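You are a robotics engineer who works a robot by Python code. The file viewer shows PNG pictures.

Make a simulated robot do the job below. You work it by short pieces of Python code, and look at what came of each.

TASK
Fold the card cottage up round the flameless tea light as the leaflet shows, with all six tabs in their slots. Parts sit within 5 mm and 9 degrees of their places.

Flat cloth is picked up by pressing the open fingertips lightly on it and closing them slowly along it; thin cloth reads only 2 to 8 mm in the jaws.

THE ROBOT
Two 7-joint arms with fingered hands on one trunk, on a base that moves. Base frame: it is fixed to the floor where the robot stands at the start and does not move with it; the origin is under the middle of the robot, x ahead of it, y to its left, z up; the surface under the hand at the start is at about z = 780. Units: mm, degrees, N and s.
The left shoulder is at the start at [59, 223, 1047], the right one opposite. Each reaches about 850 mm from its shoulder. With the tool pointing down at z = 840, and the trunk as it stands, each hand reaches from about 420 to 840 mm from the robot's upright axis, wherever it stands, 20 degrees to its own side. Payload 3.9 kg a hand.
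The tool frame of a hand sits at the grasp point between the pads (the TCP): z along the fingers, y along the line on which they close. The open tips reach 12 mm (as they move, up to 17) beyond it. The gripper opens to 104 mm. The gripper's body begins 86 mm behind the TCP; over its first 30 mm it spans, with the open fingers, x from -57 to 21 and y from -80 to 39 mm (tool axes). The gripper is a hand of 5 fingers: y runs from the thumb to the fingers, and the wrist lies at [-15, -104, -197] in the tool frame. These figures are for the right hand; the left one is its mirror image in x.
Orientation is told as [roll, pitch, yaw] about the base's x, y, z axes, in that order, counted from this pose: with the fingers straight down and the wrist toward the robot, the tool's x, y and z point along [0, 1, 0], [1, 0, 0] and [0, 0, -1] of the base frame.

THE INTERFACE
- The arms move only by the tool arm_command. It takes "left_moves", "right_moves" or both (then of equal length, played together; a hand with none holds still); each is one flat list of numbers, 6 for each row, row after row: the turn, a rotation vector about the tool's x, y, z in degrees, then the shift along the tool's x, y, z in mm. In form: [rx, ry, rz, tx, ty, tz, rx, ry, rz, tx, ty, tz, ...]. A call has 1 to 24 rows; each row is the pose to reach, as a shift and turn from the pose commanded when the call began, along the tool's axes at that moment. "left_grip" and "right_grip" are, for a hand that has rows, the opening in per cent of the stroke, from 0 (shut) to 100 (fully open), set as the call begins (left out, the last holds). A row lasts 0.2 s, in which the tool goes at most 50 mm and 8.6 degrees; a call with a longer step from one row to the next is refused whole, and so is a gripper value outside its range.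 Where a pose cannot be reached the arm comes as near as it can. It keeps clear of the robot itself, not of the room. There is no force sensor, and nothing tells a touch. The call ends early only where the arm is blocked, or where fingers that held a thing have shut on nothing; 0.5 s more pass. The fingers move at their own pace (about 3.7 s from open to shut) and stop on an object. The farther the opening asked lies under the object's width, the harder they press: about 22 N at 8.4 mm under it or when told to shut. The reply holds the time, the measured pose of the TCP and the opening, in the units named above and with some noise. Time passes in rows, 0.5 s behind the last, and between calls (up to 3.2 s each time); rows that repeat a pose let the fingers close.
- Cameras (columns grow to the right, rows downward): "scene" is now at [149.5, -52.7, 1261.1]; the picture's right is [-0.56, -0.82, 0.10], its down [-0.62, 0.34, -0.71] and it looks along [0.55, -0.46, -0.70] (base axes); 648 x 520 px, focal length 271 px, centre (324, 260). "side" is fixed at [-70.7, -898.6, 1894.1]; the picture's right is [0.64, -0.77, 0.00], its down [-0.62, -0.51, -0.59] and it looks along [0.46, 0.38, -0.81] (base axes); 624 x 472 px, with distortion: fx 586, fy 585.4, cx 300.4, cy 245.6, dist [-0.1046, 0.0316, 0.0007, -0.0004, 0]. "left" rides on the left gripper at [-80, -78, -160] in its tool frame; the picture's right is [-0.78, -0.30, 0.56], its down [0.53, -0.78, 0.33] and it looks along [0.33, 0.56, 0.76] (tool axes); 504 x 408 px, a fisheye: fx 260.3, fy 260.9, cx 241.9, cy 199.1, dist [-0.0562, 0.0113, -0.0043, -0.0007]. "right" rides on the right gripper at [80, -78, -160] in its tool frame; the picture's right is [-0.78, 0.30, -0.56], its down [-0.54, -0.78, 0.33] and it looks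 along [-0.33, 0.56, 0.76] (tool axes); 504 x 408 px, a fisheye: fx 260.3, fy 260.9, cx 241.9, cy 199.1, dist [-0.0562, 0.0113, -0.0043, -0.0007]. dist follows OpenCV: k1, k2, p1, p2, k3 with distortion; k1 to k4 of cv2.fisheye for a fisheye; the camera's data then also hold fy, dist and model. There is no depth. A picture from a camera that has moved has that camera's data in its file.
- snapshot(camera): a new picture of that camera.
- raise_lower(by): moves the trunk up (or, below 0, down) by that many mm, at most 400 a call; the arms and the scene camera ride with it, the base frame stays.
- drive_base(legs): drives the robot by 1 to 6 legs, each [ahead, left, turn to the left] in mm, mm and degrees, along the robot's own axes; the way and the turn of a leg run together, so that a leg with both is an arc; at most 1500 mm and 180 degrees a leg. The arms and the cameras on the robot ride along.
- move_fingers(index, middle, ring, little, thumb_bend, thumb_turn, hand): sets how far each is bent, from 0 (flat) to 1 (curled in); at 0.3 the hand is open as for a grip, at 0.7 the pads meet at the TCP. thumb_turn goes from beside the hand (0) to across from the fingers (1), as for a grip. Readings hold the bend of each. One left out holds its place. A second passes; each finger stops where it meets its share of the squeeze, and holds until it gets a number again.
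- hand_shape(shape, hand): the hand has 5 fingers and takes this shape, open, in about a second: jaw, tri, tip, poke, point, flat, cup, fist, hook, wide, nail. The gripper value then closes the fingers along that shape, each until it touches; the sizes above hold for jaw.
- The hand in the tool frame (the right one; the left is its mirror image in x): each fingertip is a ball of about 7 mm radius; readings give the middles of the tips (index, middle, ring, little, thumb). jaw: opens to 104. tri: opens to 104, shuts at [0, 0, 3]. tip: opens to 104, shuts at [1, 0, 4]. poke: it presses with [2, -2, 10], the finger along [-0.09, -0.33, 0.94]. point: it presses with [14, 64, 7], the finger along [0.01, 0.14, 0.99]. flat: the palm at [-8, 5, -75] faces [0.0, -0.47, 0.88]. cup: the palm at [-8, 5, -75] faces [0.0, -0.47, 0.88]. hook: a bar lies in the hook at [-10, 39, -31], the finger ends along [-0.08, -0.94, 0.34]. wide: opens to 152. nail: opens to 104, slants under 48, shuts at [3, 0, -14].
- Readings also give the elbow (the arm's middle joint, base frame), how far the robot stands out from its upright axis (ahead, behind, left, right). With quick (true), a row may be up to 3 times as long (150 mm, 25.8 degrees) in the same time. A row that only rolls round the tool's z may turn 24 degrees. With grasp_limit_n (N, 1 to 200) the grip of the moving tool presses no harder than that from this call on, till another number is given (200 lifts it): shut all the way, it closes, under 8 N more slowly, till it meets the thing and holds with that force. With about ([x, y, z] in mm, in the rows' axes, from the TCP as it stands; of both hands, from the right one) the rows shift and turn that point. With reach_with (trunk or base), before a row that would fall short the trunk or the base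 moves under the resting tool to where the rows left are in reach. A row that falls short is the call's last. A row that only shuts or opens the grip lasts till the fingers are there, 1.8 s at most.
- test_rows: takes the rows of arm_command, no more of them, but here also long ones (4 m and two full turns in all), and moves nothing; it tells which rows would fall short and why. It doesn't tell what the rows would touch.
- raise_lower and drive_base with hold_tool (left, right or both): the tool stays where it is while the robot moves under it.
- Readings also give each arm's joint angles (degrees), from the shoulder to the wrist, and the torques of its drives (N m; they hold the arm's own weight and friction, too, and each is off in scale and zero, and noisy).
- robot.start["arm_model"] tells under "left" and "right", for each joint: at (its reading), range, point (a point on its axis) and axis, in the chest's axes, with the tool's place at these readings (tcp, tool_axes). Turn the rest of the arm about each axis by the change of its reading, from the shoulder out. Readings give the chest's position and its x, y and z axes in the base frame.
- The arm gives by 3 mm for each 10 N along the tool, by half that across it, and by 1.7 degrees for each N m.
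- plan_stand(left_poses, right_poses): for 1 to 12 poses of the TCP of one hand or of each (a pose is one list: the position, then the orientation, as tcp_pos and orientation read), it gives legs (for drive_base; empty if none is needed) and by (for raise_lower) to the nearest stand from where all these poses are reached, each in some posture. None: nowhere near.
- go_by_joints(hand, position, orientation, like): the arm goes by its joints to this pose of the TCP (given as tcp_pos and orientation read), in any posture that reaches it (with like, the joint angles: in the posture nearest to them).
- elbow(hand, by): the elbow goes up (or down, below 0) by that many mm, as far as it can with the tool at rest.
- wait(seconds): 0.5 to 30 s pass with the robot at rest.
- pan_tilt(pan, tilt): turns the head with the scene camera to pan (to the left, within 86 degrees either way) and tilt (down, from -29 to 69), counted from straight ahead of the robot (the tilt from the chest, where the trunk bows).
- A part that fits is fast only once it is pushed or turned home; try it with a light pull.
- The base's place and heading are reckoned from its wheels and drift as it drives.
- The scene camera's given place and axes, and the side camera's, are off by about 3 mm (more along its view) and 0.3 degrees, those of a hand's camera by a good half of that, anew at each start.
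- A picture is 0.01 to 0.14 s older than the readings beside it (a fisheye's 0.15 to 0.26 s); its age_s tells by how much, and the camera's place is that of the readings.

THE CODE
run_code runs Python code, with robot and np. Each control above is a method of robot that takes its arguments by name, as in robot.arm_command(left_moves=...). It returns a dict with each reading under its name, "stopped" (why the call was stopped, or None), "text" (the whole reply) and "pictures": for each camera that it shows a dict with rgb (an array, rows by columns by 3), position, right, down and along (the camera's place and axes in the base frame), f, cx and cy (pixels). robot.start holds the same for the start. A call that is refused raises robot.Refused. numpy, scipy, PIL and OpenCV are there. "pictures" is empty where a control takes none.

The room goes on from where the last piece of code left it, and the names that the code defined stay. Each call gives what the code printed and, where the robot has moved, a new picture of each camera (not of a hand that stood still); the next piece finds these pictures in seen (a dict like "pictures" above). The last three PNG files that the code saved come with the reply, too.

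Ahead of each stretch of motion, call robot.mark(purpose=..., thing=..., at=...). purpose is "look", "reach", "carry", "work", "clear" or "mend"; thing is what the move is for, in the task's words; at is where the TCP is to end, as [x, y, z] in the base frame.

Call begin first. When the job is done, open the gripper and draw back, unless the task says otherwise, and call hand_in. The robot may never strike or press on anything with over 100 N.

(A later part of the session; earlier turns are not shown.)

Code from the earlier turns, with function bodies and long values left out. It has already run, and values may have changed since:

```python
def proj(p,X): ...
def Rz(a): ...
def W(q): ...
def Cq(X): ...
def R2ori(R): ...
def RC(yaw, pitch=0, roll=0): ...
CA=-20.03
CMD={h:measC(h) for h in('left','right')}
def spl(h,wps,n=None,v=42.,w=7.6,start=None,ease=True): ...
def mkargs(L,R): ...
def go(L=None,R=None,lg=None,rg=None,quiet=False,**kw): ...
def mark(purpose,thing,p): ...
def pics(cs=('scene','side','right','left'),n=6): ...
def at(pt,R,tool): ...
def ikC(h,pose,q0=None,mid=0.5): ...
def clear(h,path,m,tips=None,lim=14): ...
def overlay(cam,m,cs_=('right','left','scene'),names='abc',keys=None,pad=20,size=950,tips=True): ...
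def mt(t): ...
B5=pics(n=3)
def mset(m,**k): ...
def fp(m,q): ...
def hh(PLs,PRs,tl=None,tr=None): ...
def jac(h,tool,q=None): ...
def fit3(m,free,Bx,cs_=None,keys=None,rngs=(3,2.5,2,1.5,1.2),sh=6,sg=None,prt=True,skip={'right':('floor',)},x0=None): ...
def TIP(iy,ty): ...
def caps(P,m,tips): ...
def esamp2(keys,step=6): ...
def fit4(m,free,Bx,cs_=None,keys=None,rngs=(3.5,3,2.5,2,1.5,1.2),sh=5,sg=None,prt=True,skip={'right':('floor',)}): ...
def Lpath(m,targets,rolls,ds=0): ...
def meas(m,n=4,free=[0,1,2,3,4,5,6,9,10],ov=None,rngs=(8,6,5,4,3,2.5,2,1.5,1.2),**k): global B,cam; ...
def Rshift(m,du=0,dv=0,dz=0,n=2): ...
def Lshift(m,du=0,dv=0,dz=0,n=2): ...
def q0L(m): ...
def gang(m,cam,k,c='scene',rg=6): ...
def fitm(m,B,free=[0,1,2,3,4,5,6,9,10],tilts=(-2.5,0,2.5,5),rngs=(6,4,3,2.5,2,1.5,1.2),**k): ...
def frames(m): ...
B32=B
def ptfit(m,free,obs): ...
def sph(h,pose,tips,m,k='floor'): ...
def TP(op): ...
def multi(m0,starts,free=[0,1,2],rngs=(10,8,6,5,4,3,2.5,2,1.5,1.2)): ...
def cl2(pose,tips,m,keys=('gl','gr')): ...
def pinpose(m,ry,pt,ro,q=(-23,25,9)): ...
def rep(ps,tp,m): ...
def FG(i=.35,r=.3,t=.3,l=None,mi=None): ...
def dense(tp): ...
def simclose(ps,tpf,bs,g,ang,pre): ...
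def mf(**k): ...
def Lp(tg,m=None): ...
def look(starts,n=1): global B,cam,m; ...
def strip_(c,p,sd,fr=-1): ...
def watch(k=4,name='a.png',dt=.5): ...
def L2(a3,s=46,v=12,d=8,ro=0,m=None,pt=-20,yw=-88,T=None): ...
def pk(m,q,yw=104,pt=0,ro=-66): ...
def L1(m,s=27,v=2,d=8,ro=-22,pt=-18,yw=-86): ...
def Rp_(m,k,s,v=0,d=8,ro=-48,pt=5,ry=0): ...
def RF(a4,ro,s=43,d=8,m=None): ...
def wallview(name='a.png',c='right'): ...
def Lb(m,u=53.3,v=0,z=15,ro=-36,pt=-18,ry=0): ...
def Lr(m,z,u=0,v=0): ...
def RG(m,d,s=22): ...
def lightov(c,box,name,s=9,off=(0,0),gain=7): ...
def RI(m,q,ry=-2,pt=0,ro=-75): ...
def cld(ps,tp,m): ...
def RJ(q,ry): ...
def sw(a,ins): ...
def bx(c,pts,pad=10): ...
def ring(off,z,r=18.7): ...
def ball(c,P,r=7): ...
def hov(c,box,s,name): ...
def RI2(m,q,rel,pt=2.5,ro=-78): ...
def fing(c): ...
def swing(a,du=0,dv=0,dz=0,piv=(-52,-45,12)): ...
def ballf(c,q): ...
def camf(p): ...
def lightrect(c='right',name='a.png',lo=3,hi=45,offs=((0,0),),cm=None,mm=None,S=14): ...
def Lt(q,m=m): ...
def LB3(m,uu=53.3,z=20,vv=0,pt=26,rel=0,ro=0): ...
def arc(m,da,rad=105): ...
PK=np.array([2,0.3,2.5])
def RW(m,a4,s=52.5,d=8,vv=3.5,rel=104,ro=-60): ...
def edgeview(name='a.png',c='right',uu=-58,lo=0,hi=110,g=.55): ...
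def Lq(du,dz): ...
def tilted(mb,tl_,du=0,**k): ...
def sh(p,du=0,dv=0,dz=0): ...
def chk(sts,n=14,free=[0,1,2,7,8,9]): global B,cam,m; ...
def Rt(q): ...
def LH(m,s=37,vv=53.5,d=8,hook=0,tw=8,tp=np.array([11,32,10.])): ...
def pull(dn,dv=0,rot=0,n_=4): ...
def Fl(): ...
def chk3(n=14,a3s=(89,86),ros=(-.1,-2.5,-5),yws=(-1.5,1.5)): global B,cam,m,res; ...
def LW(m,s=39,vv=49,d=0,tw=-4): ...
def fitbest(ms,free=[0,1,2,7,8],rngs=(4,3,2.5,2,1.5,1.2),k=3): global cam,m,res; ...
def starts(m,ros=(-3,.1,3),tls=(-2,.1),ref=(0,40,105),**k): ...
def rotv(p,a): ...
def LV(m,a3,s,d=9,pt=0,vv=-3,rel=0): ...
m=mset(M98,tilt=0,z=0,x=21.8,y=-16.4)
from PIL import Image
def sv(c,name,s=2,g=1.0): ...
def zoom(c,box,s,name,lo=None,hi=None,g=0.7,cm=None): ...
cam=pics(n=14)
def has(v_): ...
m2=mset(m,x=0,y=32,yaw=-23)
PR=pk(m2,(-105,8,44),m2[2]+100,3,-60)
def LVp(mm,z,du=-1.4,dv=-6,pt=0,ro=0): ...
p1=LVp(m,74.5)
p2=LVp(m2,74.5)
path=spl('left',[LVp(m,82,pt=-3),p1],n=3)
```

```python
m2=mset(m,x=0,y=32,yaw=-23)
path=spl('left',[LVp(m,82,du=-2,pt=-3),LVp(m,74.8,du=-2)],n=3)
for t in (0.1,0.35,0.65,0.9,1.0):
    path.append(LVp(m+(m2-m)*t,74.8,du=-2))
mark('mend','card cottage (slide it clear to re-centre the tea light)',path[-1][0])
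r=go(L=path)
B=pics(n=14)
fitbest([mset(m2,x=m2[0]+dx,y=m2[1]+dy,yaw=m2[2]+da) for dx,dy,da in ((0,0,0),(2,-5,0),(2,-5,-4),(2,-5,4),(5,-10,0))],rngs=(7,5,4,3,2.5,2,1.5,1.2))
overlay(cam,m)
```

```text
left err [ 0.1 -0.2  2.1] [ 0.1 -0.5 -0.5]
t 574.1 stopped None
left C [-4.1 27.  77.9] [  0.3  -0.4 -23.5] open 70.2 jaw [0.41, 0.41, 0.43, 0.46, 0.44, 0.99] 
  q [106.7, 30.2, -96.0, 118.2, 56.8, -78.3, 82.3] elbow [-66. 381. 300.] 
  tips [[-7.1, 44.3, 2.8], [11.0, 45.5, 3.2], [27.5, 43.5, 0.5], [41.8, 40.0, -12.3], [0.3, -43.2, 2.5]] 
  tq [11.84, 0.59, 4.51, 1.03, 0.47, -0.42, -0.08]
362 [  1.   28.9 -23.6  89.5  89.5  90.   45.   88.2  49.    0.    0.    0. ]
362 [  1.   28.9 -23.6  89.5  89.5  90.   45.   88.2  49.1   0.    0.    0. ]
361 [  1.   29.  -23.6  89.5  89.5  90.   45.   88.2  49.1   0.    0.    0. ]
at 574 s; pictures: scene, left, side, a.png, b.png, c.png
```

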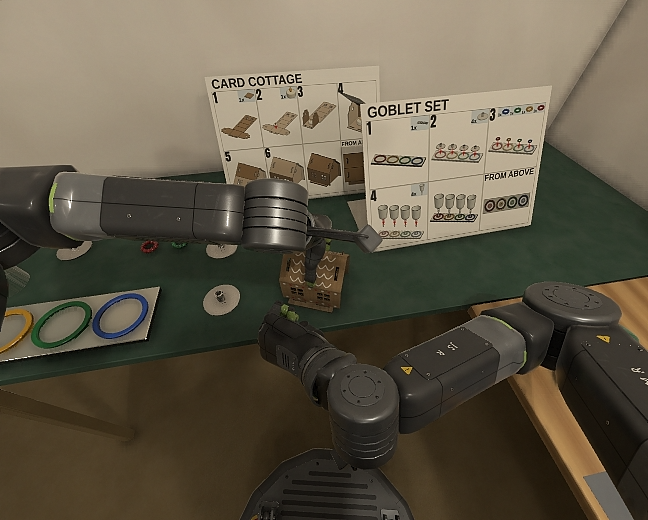

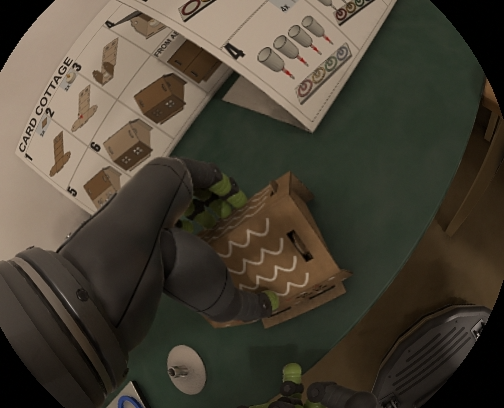

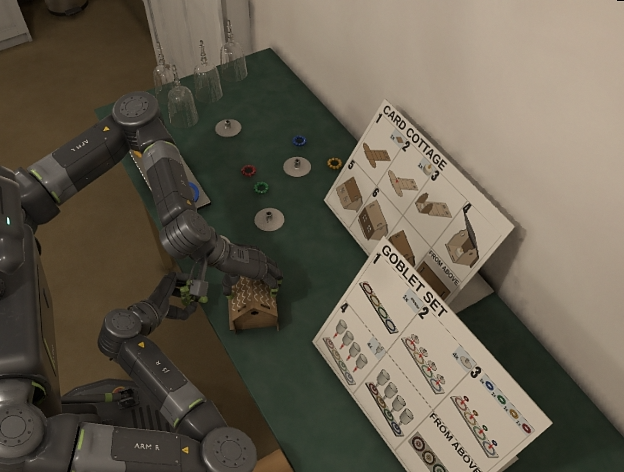

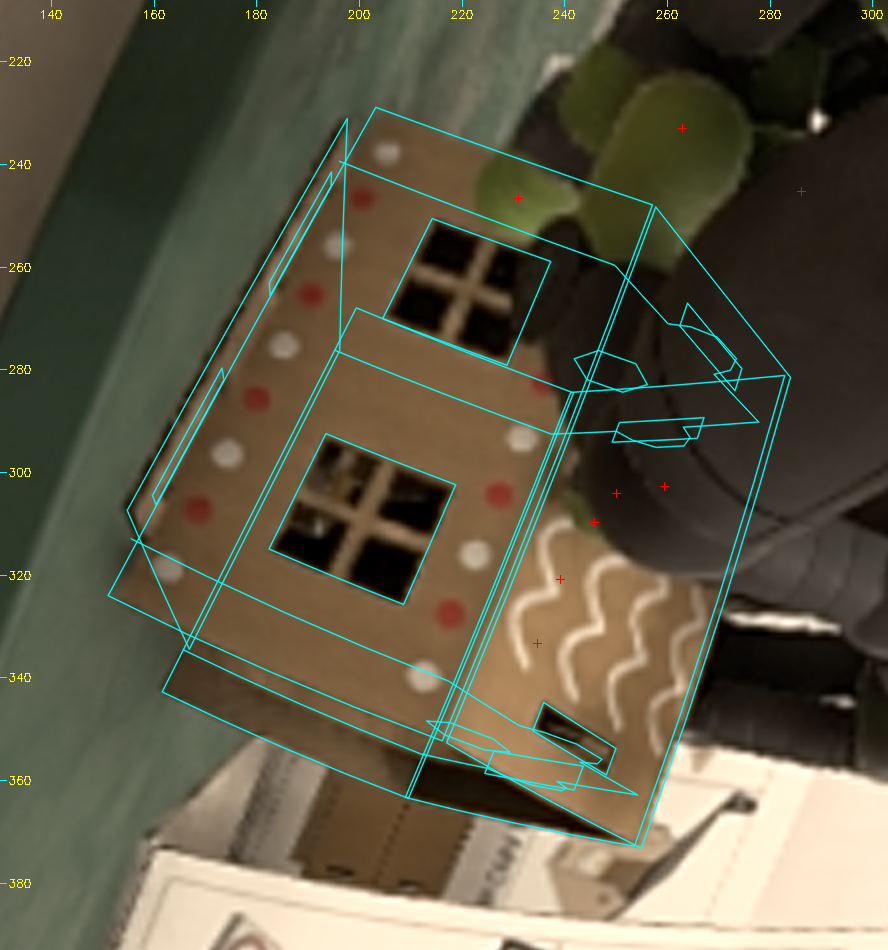

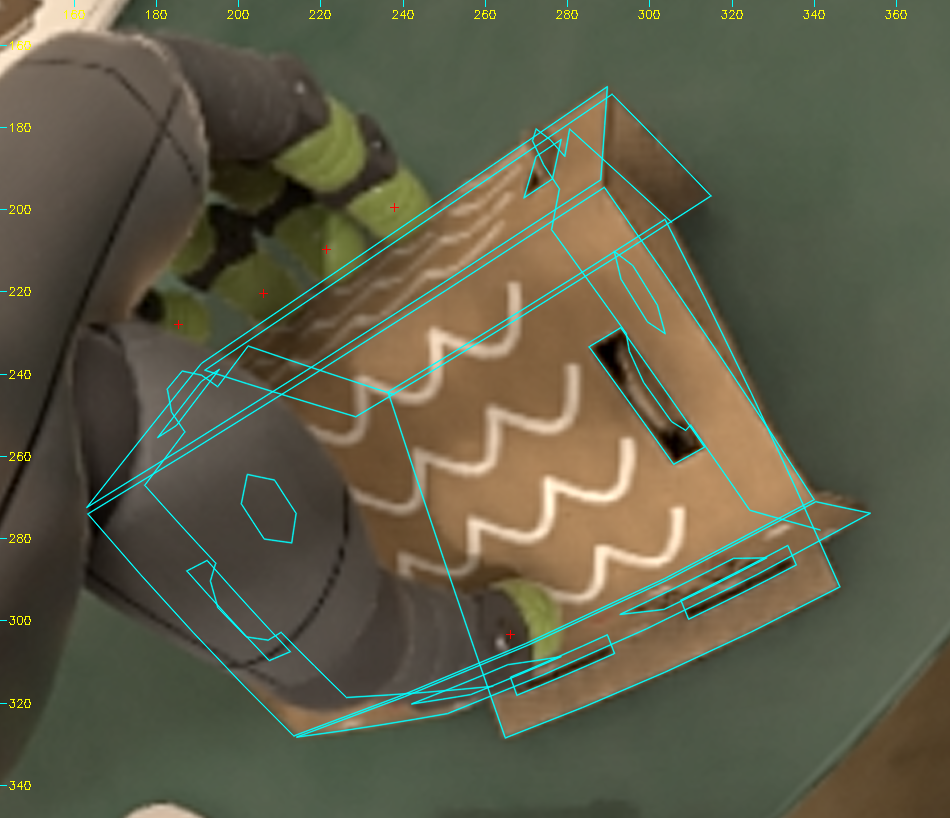

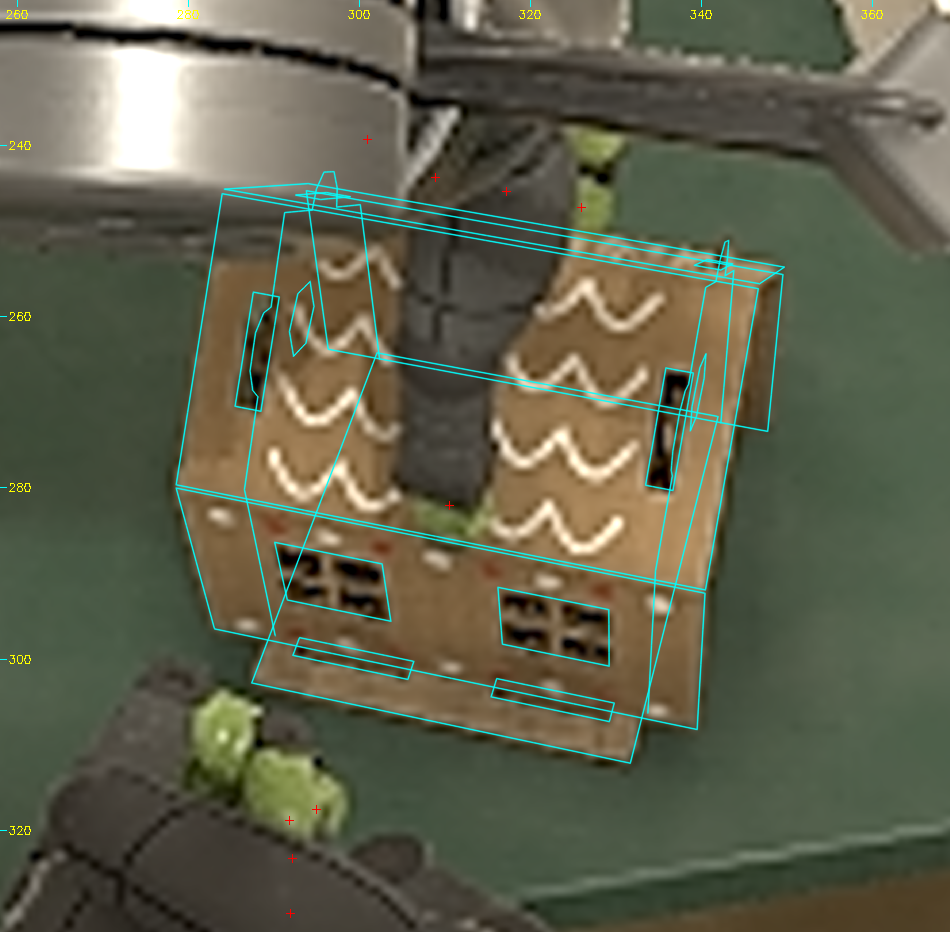

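```python
B=pics(n=30)
fitbest([m])
lightrect('right','a.png',lo=3,hi=70,offs=((0,0),(18.5,7)))
# earlier side-view poses of the left hand
Rc_t=np.array([[-0.78,-0.30,0.56],[0.53,-0.78,0.33],[0.33,0.56,0.76]]).T
U_,S_,Vt_=np.linalg.svd(Rc_t); Rc_t=U_@Vt_
def handfromcam(p):
    Rw=np.c_[p['right'],p['down'],p['along']]
    Rcc=Rz(-CA)@Rw
    R=Rcc@Rc_t.T
    return Cq(np.array(p['position']))-R@np.array([-80,-78,-160]),R
print(handfromcam(B['left']),CMD['left'])
for nm in ['B5','B32','ch','cc']:
    p,R=handfromcam(globals()[nm]['left']); print(nm,p.round(0),np.round(R2ori(R),0))
Image.fromarray(np.hstack([B32['left']['rgb'],B5['left']['rgb']]).astype(np.uint8)).save('b.png')
```

```text
361 [  1.   29.  -23.6  89.5  89.5  90.   45.   88.2  49.    0.    0.    0. ]
cam [-266.  -98.   60.] right axis (u,v) [ 0.34 -0.94]
(array([-1.57733373, 24.57344228, 77.65884587]), array([[ 0.39606027,  0.91831485,  0.00582581],
       [ 0.91818611, -0.39606424,  0.00632709],
       [ 0.00814438,  0.00288658, -0.99994048]])) (array([-4.18539648, 27.25843314, 75.8       ]), array([[ 0.39073113,  0.92050485,  0.        ],
       [ 0.92050485, -0.39073113,  0.        ],
       [ 0.        ,  0.        , -1.        ]]))
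B5 [159. 100.  68.] [  0. -17. -85.]
B32 [ 55. 117.  73.] [-25. -22. -95.]
ch [121. 125.  27.] [-10. -22. -96.]
cc [ 25.  67. 113.] [-106.   46.  -45.]
at 574 s; pictures: a.png, b.png
```

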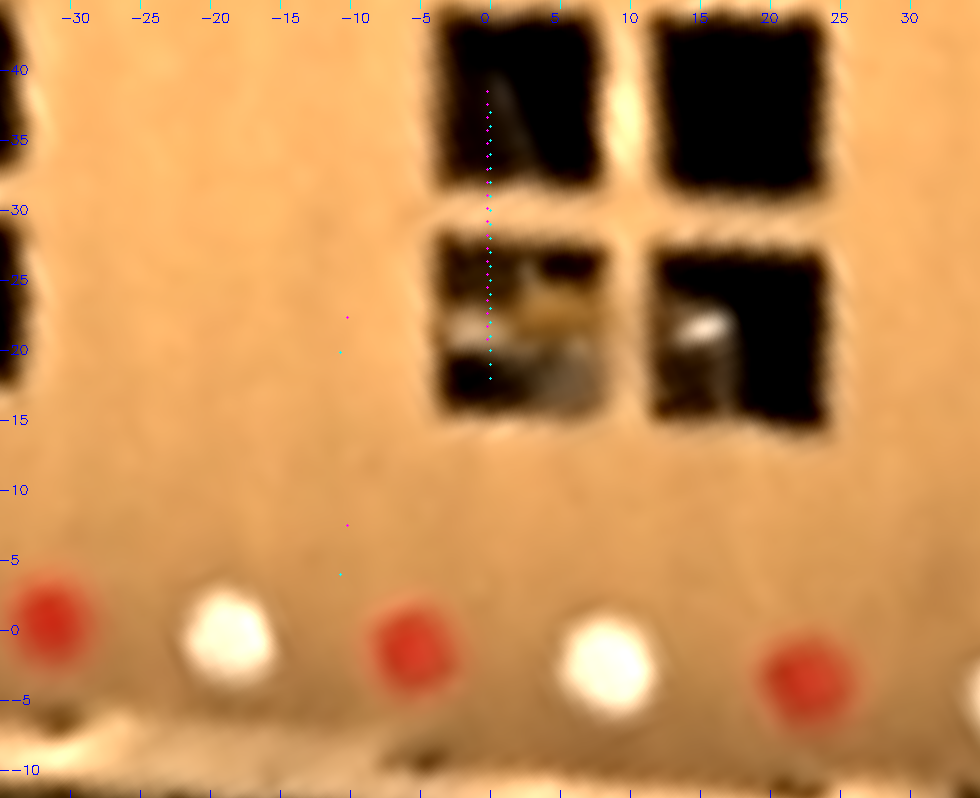

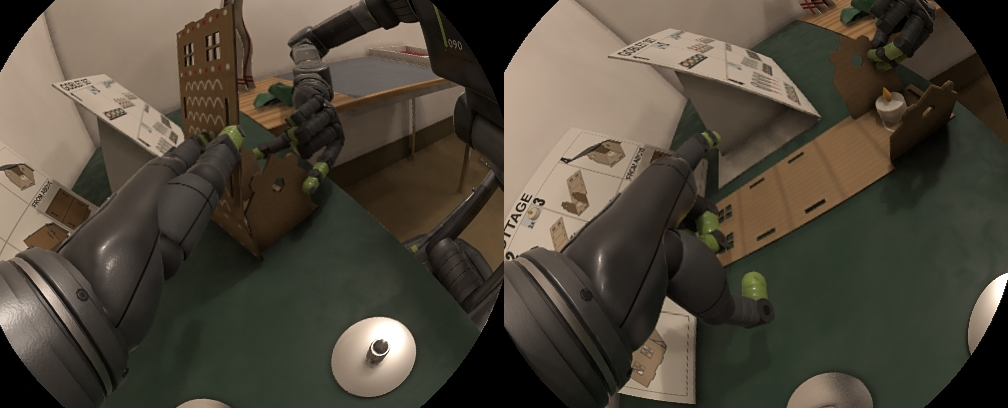

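```python
def simtap(tips,L0,mut=0.45,mul=0.3,muf=0.3,M=30.,ml=15.,tau=0.1,dt=2e-4):
    # tips: list of (u,v) finger-ball centres in the initial floor frame, one per 0.2 s (first = start)
    g=9810.; I=M*48**2
    x=np.zeros(2);th=0.;V=np.zeros(2);om=0.
    l=np.array(L0,float);vl=np.zeros(2)
    tips=np.array(tips,float);T=0.2*np.arange(len(tips));f=tips[0].copy()
    P=np.array([[-52,45],[-52,-45],[44,50],[44,-50.]]);vc=None
    for t in np.arange(0,T[-1]+0.5,dt):
        c=np.array([np.interp(t,T,tips[:,0]),np.interp(t,T,tips[:,1])]);vf=(c-f)/tau;f=f+vf*dt
        U=np.array([np.cos(th),np.sin(th)]);Vv=np.array([-U[1],U[0]])
        F=np.zeros(2);Tq=0.
        d=(f-x)@U+48+7
        if d<=0 and vc is None: continue
        if d>0:
            if vc is None: vc=np.linalg.norm(vf)
            r=f+7*U-x;vr=vf-(V+om*np.array([-r[1],r[0]]))
            N=max(0,M*0.7*(1e4*d+200*(vr@U)));ft=muf*N*np.tanh(vr@Vv/3)
            Ff=N*U+ft*Vv;F+=Ff;Tq+=r[0]*Ff[1]-r[1]*Ff[0]
        r=P[:,:1]*U+P[:,1:]*Vv;vp=V+om*np.c_[-r[:,1],r[:,0]]
        Fp=-mut*(M+ml)*g/4*vp/np.sqrt((vp**2).sum(1,keepdims=True)+4)
        F+=Fp.sum(0);Tq+=(r[:,0]*Fp[:,1]-r[:,1]*Fp[:,0]).sum()
        r=l-x;vr=vl-(V+om*np.array([-r[1],r[0]]));Fl_=-mul*ml*g*vr/np.sqrt(vr@vr+1)
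        F-=Fl_;Tq-=r[0]*Fl_[1]-r[1]*Fl_[0]
        V=V+F/M*dt;om+=Tq/I*dt;vl=vl+Fl_/ml*dt;x=x+V*dt;th+=om*dt;l=l+vl*dt
    return dict(vc=round(vc),house=x.round(1).tolist(),yaw=round(np.degrees(th),1),light=np.round([(l-x)@U,(l-x)@Vv],1).tolist(),tipv=round((f-x)@Vv,1))
def taprow(vc,ang,run,steps):
    e=np.array([np.cos(np.radians(ang)),np.sin(np.radians(ang))]);c=np.array([-55.,vc])
    return [c+e*s for s in np.r_[0,np.cumsum(steps)]-run]
for vc,ang in ((-25,10),(-15,15),(-5,20),(-15,20)):
    for run,steps in ((62,(49,49,8)),(75,(45,70,10))):
        print(vc,ang,steps,simtap(taprow(vc,ang,run,steps),(18.5,7)),'|',simtap(taprow(vc,ang,run,steps),(18.5,7),muf=0.1))
def Lview(mm,cu=-25,cv=185,cz=222,rel=-55,pt=-8,ro=0):
    R=RC(mm[2]+rel,pt,ro)
    return (np.array(fp(mm,(cu,cv,cz)),float)-R@np.array([-80,-78,-160]),R)
PV=Lview(m); s=ikC('left',PV); print(PV[0].round(0),s[0].round(0),s[1])
```

```text
-25 10 (49, 49, 8) {'vc': 238, 'house': [37.8, 13.3], 'yaw': np.float64(10.8), 'light': [12.0, 4.6], 'tipv': np.float64(-20.9)} | {'vc': 238, 'house': [38.3, 8.2], 'yaw': np.float64(12.7), 'light': [13.1, 5.8], 'tipv': np.float64(-14.0)}
-25 10 (45, 70, 10) {'vc': 324, 'house': [43.0, 15.3], 'yaw': np.float64(12.3), 'light': [8.6, 3.5], 'tipv': np.float64(-20.5)} | {'vc': 324, 'house': [43.7, 9.6], 'yaw': np.float64(14.4), 'light': [9.9, 5.4], 'tipv': np.float64(-12.9)}
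-15 15 (49, 49, 8) {'vc': 238, 'house': [41.2, 11.7], 'yaw': np.float64(2.9), 'light': [10.8, 4.7], 'tipv': np.float64(-12.6)} | {'vc': 238, 'house': [41.1, 6.4], 'yaw': np.float64(5.7), 'light': [11.8, 5.9], 'tipv': np.float64(-4.7)}
-15 15 (45, 70, 10) {'vc': 324, 'house': [46.8, 13.3], 'yaw': np.float64(3.2), 'light': [7.1, 3.7], 'tipv': np.float64(-12.4)} | {'vc': 324, 'house': [46.9, 7.4], 'yaw': np.float64(6.1), 'light': [8.2, 5.5], 'tipv': np.float64(-3.7)}
-5 20 (49, 49, 8) {'vc': 238, 'house': [40.8, 7.8], 'yaw': np.float64(-6.0), 'light': [10.8, 5.5], 'tipv': np.float64(-3.5)} | {'vc': 238, 'house': [40.4, 3.3], 'yaw': np.float64(-3.1), 'light': [11.3, 6.3], 'tipv': np.float64(3.8)}
-5 20 (45, 70, 10) {'vc': 324, 'house': [46.3, 8.8], 'yaw': np.float64(-7.0), 'light': [7.1, 4.7], 'tipv': np.float64(-3.4)} | {'vc': 324, 'house': [45.8, 3.7], 'yaw': np.float64(-3.8), 'light': [7.6, 5.9], 'tipv': np.float64(4.9)}
-15 20 (49, 49, 8) {'vc': 238, 'house': [40.5, 11.9], 'yaw': np.float64(0.9), 'light': [11.1, 4.7], 'tipv': np.float64(-11.0)} | {'vc': 238, 'house': [40.4, 6.0], 'yaw': np.float64(4.2), 'light': [12.1, 6.0], 'tipv': np.float64(-2.0)}
-15 20 (45, 70, 10) {'vc': 324, 'house': [46.1, 13.6], 'yaw': np.float64(0.8), 'light': [7.4, 3.6], 'tipv': np.float64(-10.8)} | {'vc': 324, 'house': [46.1, 6.9], 'yaw': np.float64(4.3), 'light': [8.6, 5.6], 'tipv': np.float64(-0.7)}
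[150. 127.  75.] [ 82.  41. -61.  77. 100. -66. -39.] 0.006392416125375174
at 574 s; pictures: none, as the robot has not moved
```

```python
PV=Lview(m,cu=-22,rel=-50,pt=-8)
pL=spl('left',[LVp(m,100,du=-2,dv=0),(np.array(fp(m,(25,70,122))),RC(m[2]-18,-3,0)),PV])
tr=taprow(-25,10,68,(47,62,9))
RT=RC(m[2]+97,3,-60)
PS=pk(m,(tr[0][0],tr[0][1],50),m[2]+97,3,-60)
s=ikC('right',PS); print(PS[0].round(0),s[0].round(0),s[1],np.round(s[2][3]))
pR=spl('right',[PS],n=len(pL))
print(len(pL)); clear('left',pL,m,lim=30); clear('right',pR,m,lim=30); hh(pL,pR)
print(robot.test_rows(**mkargs(pL,pR))['text'][:600])
```

```text
[-127.   44.   54.] [ 70.  21. -94. 144.  -3. -91.   2.] 1.3795207508805223 [-235. -287.  110.]
10
left {'gl': (15.4, 'lT', 0), 'back': (24.5, 'mT', 0), 'r1': (13.5, 'iT', 0), 'r2': (13.0, 't1.0', 0), 'front': (22.3, 't1.0', 0)}
right {}
hands (54.3, 't0.8', 'lP', 0)
every row is in reach
left fingertips at the last pose, as now bent (base frame): [[542.0, -411.0, 857.0], [560.0, -413.0, 857.0], [576.0, -411.0, 860.0], [591.0, -408.0, 871.0], [555.0, -325.0, 845.0]]
right fingertips at the last pose, as now bent (base frame): [[255.0, -354.0, 830.0], [223.0, -334.0, 864.0], [223.0, -336.0, 882.0], [222.0, -336.0, 896.0], [221.0, -332.0, 848.0]]
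at 574 s; pictures: scene, side
```

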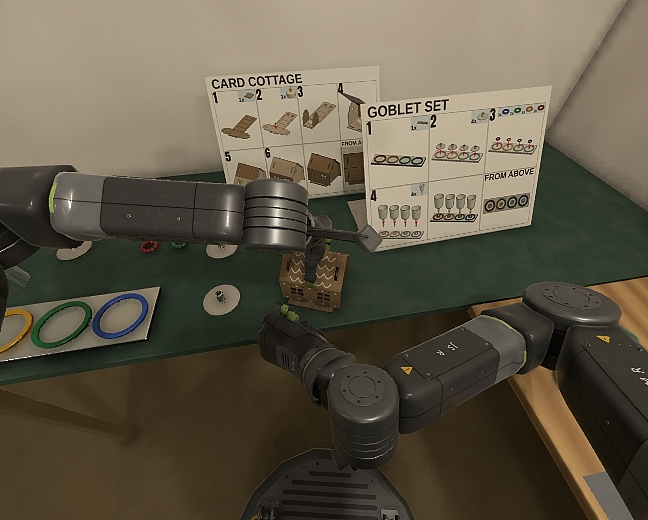

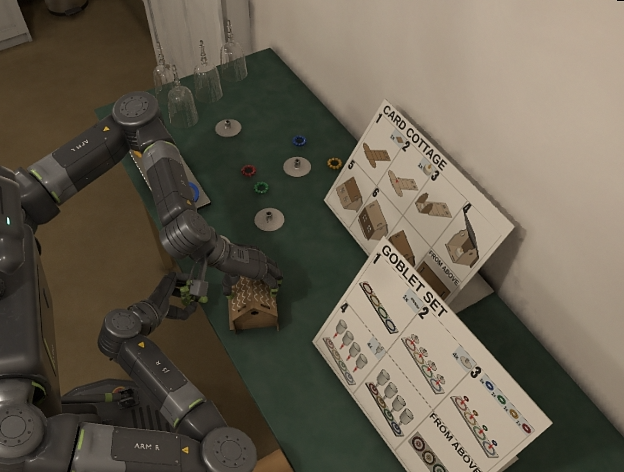

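```python
tr=taprow(-25,10,65,(47,62,9))
PS=pk(m,(tr[0][0],tr[0][1],50),m[2]+95,3,-60)
pR=spl('right',[PS],n=len(pL))
mark('look','tea light through the gable window',PV[0])
r=go(L=pL,R=pR)
B=pics(n=30)
fitbest([m,mset(m,a3=90,a4=45)])
overlay(cam,m,cs_=('left',),names='a')
P_=[fp(m,(a,45,z)) for a in (-14,14) for z in (52,80)]
print(bx('left',P_,8))
lightov(c='left',box=bx('left',P_,8),name='b.png',s=22,off=(18.5,7),gain=5)
lightrect('right','c.png',lo=3,hi=70,offs=((0,0),(18.5,7)))
```

```text
left err [-1.9  0.9 -4.2] [ 0.1 -0.2 -0.2]
right err [ 0.2  0.5 -0.9] [-0.  -0.1  0.2]
t 577.3 stopped None
left C [157.9 135.3  71.2] [  0.2  -8.  -73.9] open 71.8 jaw [0.43, 0.43, 0.43, 0.43, 0.42, 0.99] 
  q [94.7, 45.6, -83.9, 77.8, 111.2, -53.2, -37.5] elbow [-94. 463. 245.] 
  tips [[-6.3, 41.5, 3.6], [10.7, 43.8, 3.8], [27.5, 43.5, 0.5], [41.7, 44.3, -13.2], [0.3, -43.2, 2.5]] 
  tq [16.6, 2.02, 7.88, 1.71, 0.5, 0.84, 0.01]
right C [-123.6   44.1   53.1] [-60.1   3.   71.5] open 0.0 poke [0.71, 0.93, 0.95, 0.96, 1.0, 1.0] 
  q [72.5, 19.8, -96.6, 143.6, -3.1, -93.1, 5.6] elbow [-224. -287.  124.] 
  tips [[1.7, 0.6, 3.6], [-8.7, -4.2, -47.0], [-25.3, -6.9, -54.6], [-37.3, -8.4, -61.4], [6.2, -2.3, -41.4]] 
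  tq [10.21, -1.79, 4.36, 3.49, -1.18, 0.09, 0.0]
440 [ -0.   31.2 -23.4  89.5  89.5  90.   45.   88.3  49.1   0.    0.    0. ]
439 [ -0.   31.2 -23.4  89.5  89.5  90.   45.   88.3  49.1   0.    0.    0. ]
(np.int64(373), np.int64(100), np.int64(427), np.int64(141))
cam [-288. -127.   67.] right axis (u,v) [ 0.4  -0.91]
at 577 s; pictures: scene, right, left, side, a.png, b.png, c.png
```

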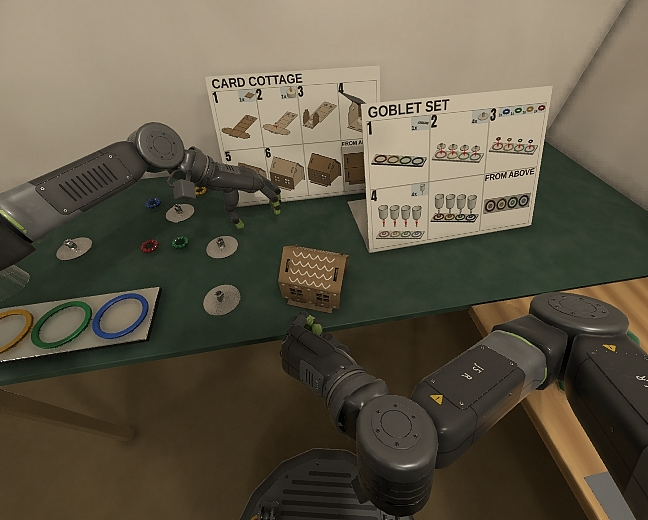

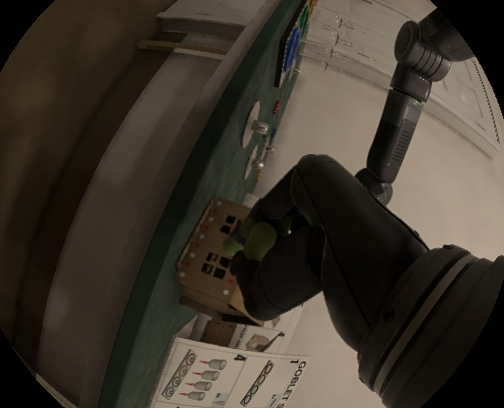

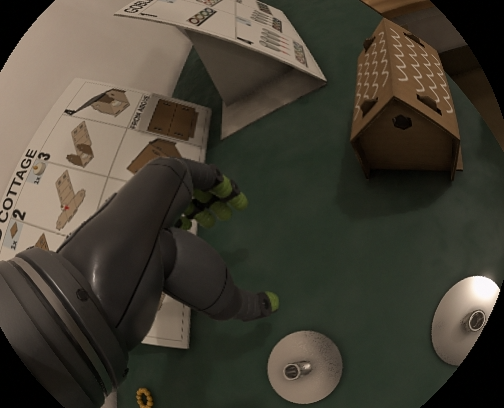

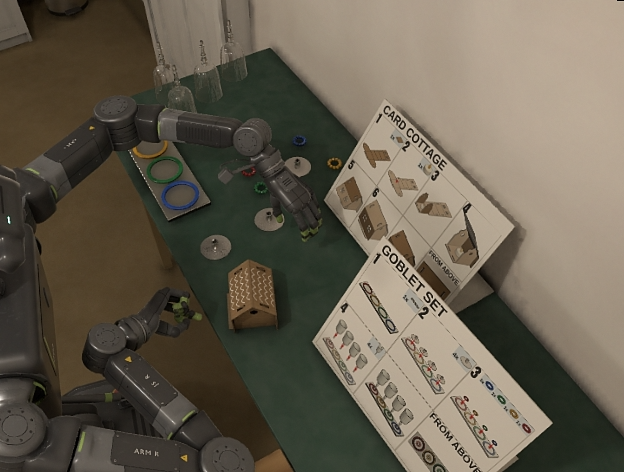

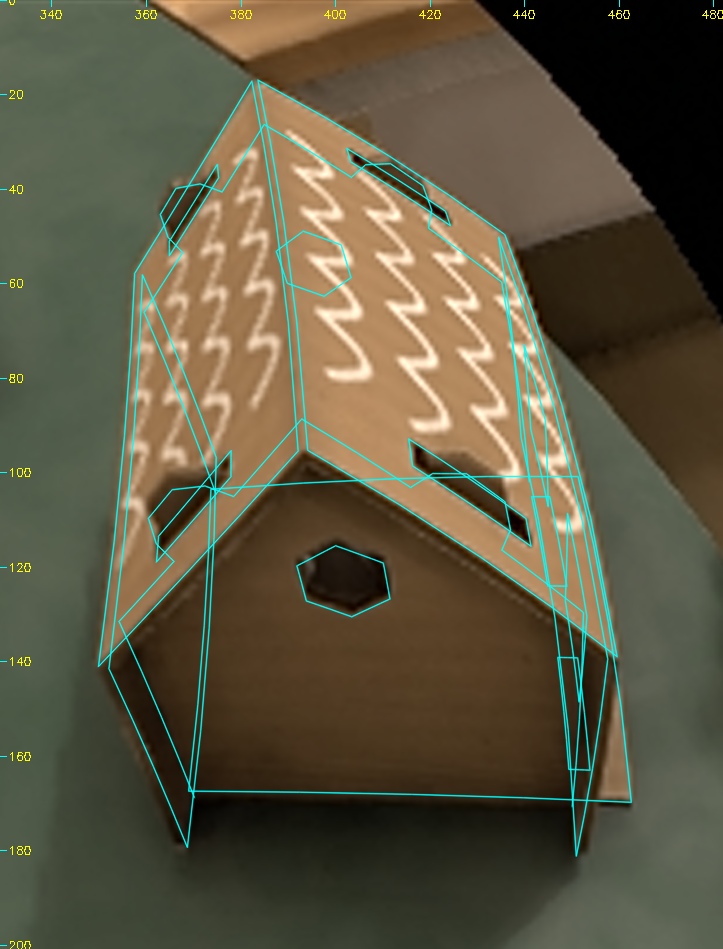

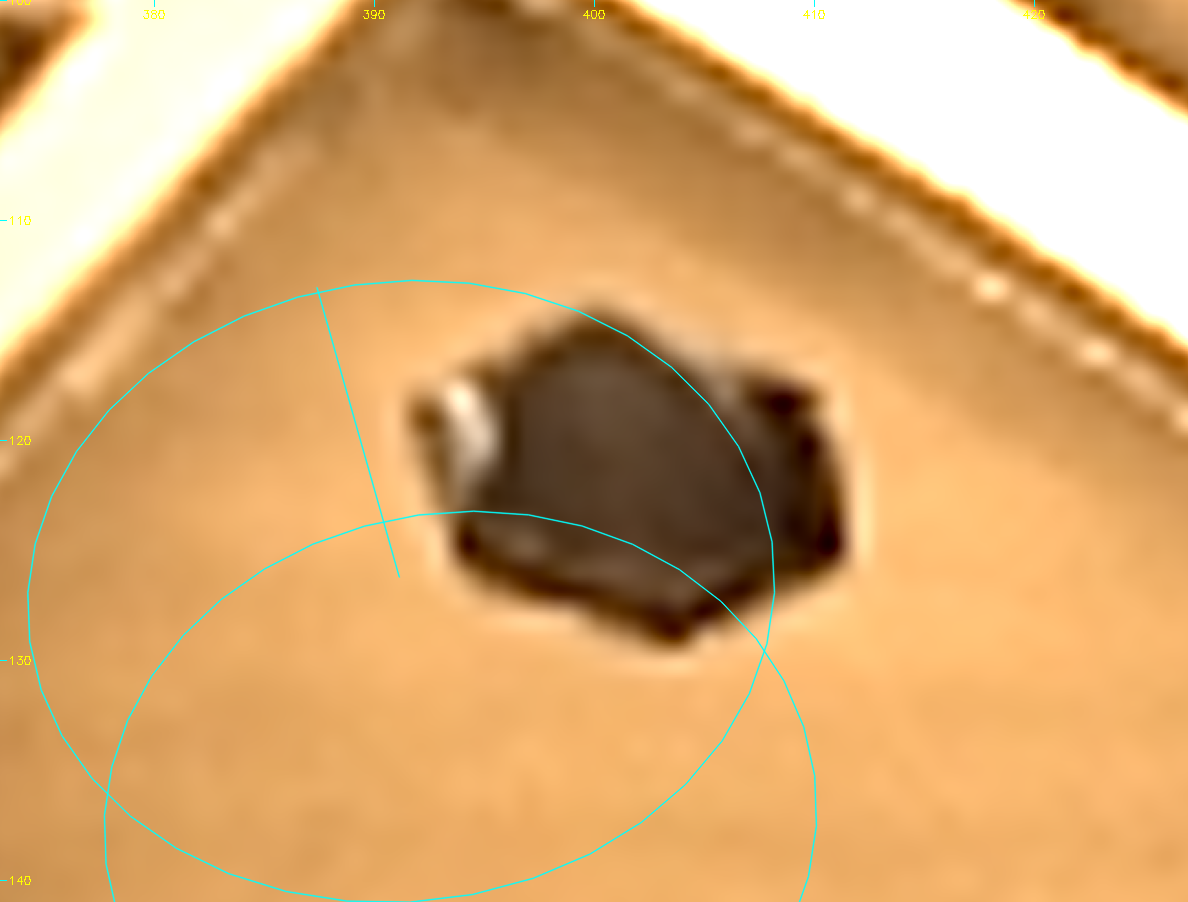

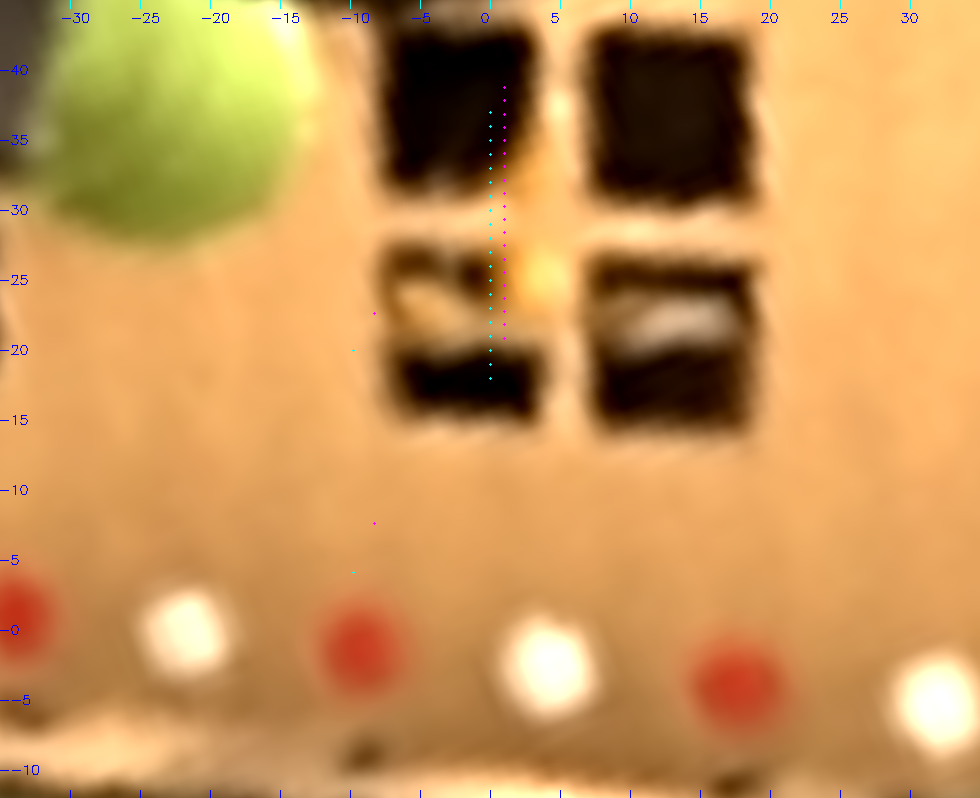

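```python
import cv2
def planeview(c,o,e1,e2,r1,r2,S=8,lo=0,hi=160,g=0.6,step=10,grid=False,cm=None,mm=None):
    cm=cm or cam; mm=m if mm is None else mm
    a,b=np.meshgrid(np.arange(r1[0],r1[1],1/S),np.arange(r2[1],r2[0],-1/S))
    Q=np.array(o)+a[...,None]*np.array(e1)+b[...,None]*np.array(e2)
    o_,u_,v_,n_=frames(mm)['floor']
    X=o_+Q[...,:1]*u_+Q[...,1:2]*v_+(Q[...,2:]-1)*n_
    q=proj(cm[c],W(X.reshape(-1,3))).reshape(a.shape+(-1,)).astype(np.float32)
    im=cv2.remap(cm[c]['rgbf'].astype(np.float32),q[...,0],q[...,1],cv2.INTER_CUBIC)
    im=np.ascontiguousarray((255*np.clip((im-lo)/(hi-lo),0,1)**g).astype(np.uint8))
    for x in range(int(np.ceil(r1[0]/step))*step,r1[1],step):
        X_=int((x-r1[0])*S); cv2.line(im,(X_,0),(X_,im.shape[0] if grid else 10),(0,255,255),1); cv2.putText(im,str(x),(X_-10,24),0,0.45,(255,255,0),1)
    for y in range(int(np.ceil(r2[0]/step))*step,r2[1],step):
        Y_=int((r2[1]-y)*S); cv2.line(im,(0,Y_),(im.shape[1] if grid else 10,Y_),(0,255,255),1); cv2.putText(im,str(y),(14,Y_+4),0,0.45,(255,255,0),1)
    return im
k=0.7071
a=planeview('left',(-0.6,46,106.2),(-k,0,-k),(-k,0,k),(0,66),(-14,14),S=14,step=5)
b=planeview('left',(-0.6,46,106.2),(k,0,-k),(k,0,k),(0,66),(-14,14),S=14,step=5)
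Image.fromarray(np.vstack([a,b])).save('a.png')
Image.fromarray(planeview('left',(0,58,0),(1,0,0),(0,0,1),(-65,60),(-8,118),S=8,hi=110)).save('b.png')
camL1=cam; mL1=m.copy()
```

```text
at 577 s; pictures: a.png, b.png
```

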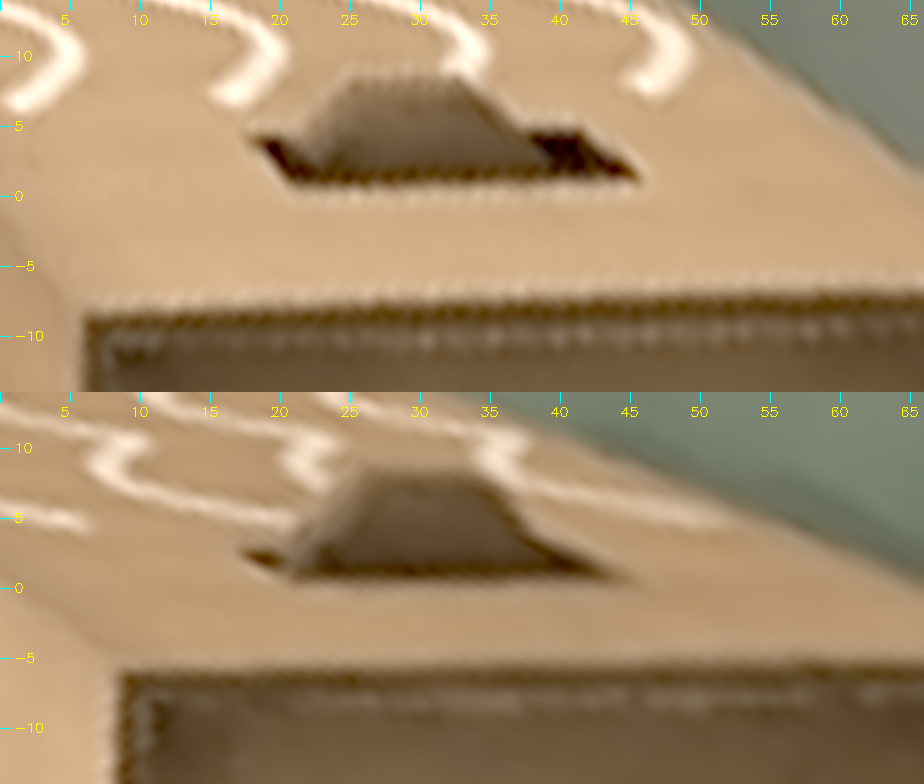

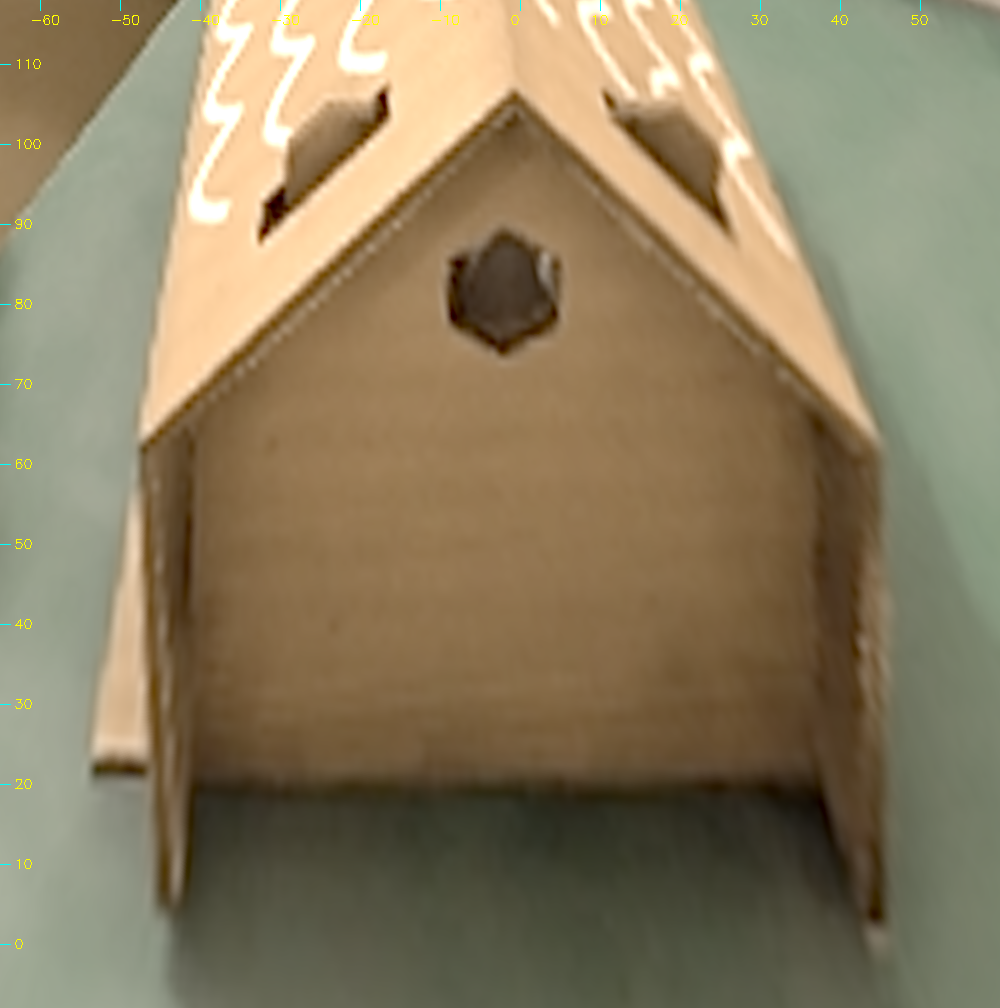

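```python
def tap(vc,steps,z=50):
    p0,R0=CMD['right']
    pc=at(fp(m,(-55,vc,z)),R0,PK)[0]
    e=pc-p0; run=np.linalg.norm(e); e/=run
    print('run',round(run,1),'ang',round(np.degrees(np.arctan2(e[1],e[0]))-m[2],1))
    return [(p0+e*s,R0) for s in np.cumsum(steps)]
pR=tap(-25,(46,65,10))
print(pR[-1][0])
mark('mend','tea light (jog the cottage so that it slips back onto its ring)',pR[-1][0])
r=go(R=pR,quick=True)
m0=m.copy()
B=pics(n=30)
def moved(m0,du,dv,da):
    p=fp(m0,(du,dv,0)); return mset(m0,x=p[0],y=p[1],yaw=m0[2]+da)
fitbest([moved(m0,48,dv,da) for dv,da in ((15,13),(10,16),(8,8),(15,22),(20,13))],free=[0,1,2],rngs=(10,8,6,5,4,3,2.5,2,1.5,1.2))
fitbest([m])
overlay(cam,m,cs_=('left','right'),names='ab')
```

```text
run 63.6 ang 11.2
[-5.4541848  18.25567923 53.9936648 ]
right err [ 1.3 -1.8 -0.6] [-0.  -0.1  0.2]
t 578.2 stopped None
right C [-4.2 16.5 53.4] [-60.1   3.   71.5] open 0.0 poke [0.71, 0.93, 0.95, 0.96, 1.0, 1.0] 
  q [79.9, 27.5, -90.6, 126.6, 8.4, -68.3, 2.6] elbow [-234. -322.  162.] 
  tips [[1.7, 0.6, 3.6], [-8.7, -4.2, -47.0], [-25.3, -6.9, -54.6], [-37.3, -8.4, -61.4], [6.2, -2.3, -41.4]] 
  tq [12.66, -0.11, 6.09, 2.52, -1.18, 0.29, -0.02]
324 [ 54.   20.6 -11.3  89.5  89.5  90.   45.   88.3  49.1   0.    0.    0. ]
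324 [ 54.   20.6 -11.3  89.5  89.5  90.   45.   88.3  49.1   0.    0.    0. ]
323 [ 54.   20.6 -11.3  89.5  89.5  90.   45.   88.3  49.1   0.    0.    0. ]
327 [ 53.6  20.8 -11.2  89.5  89.5  90.   45.   89.   48.4   0.    0.    0. ]
at 578 s; pictures: scene, right, side, a.png, b.png
```

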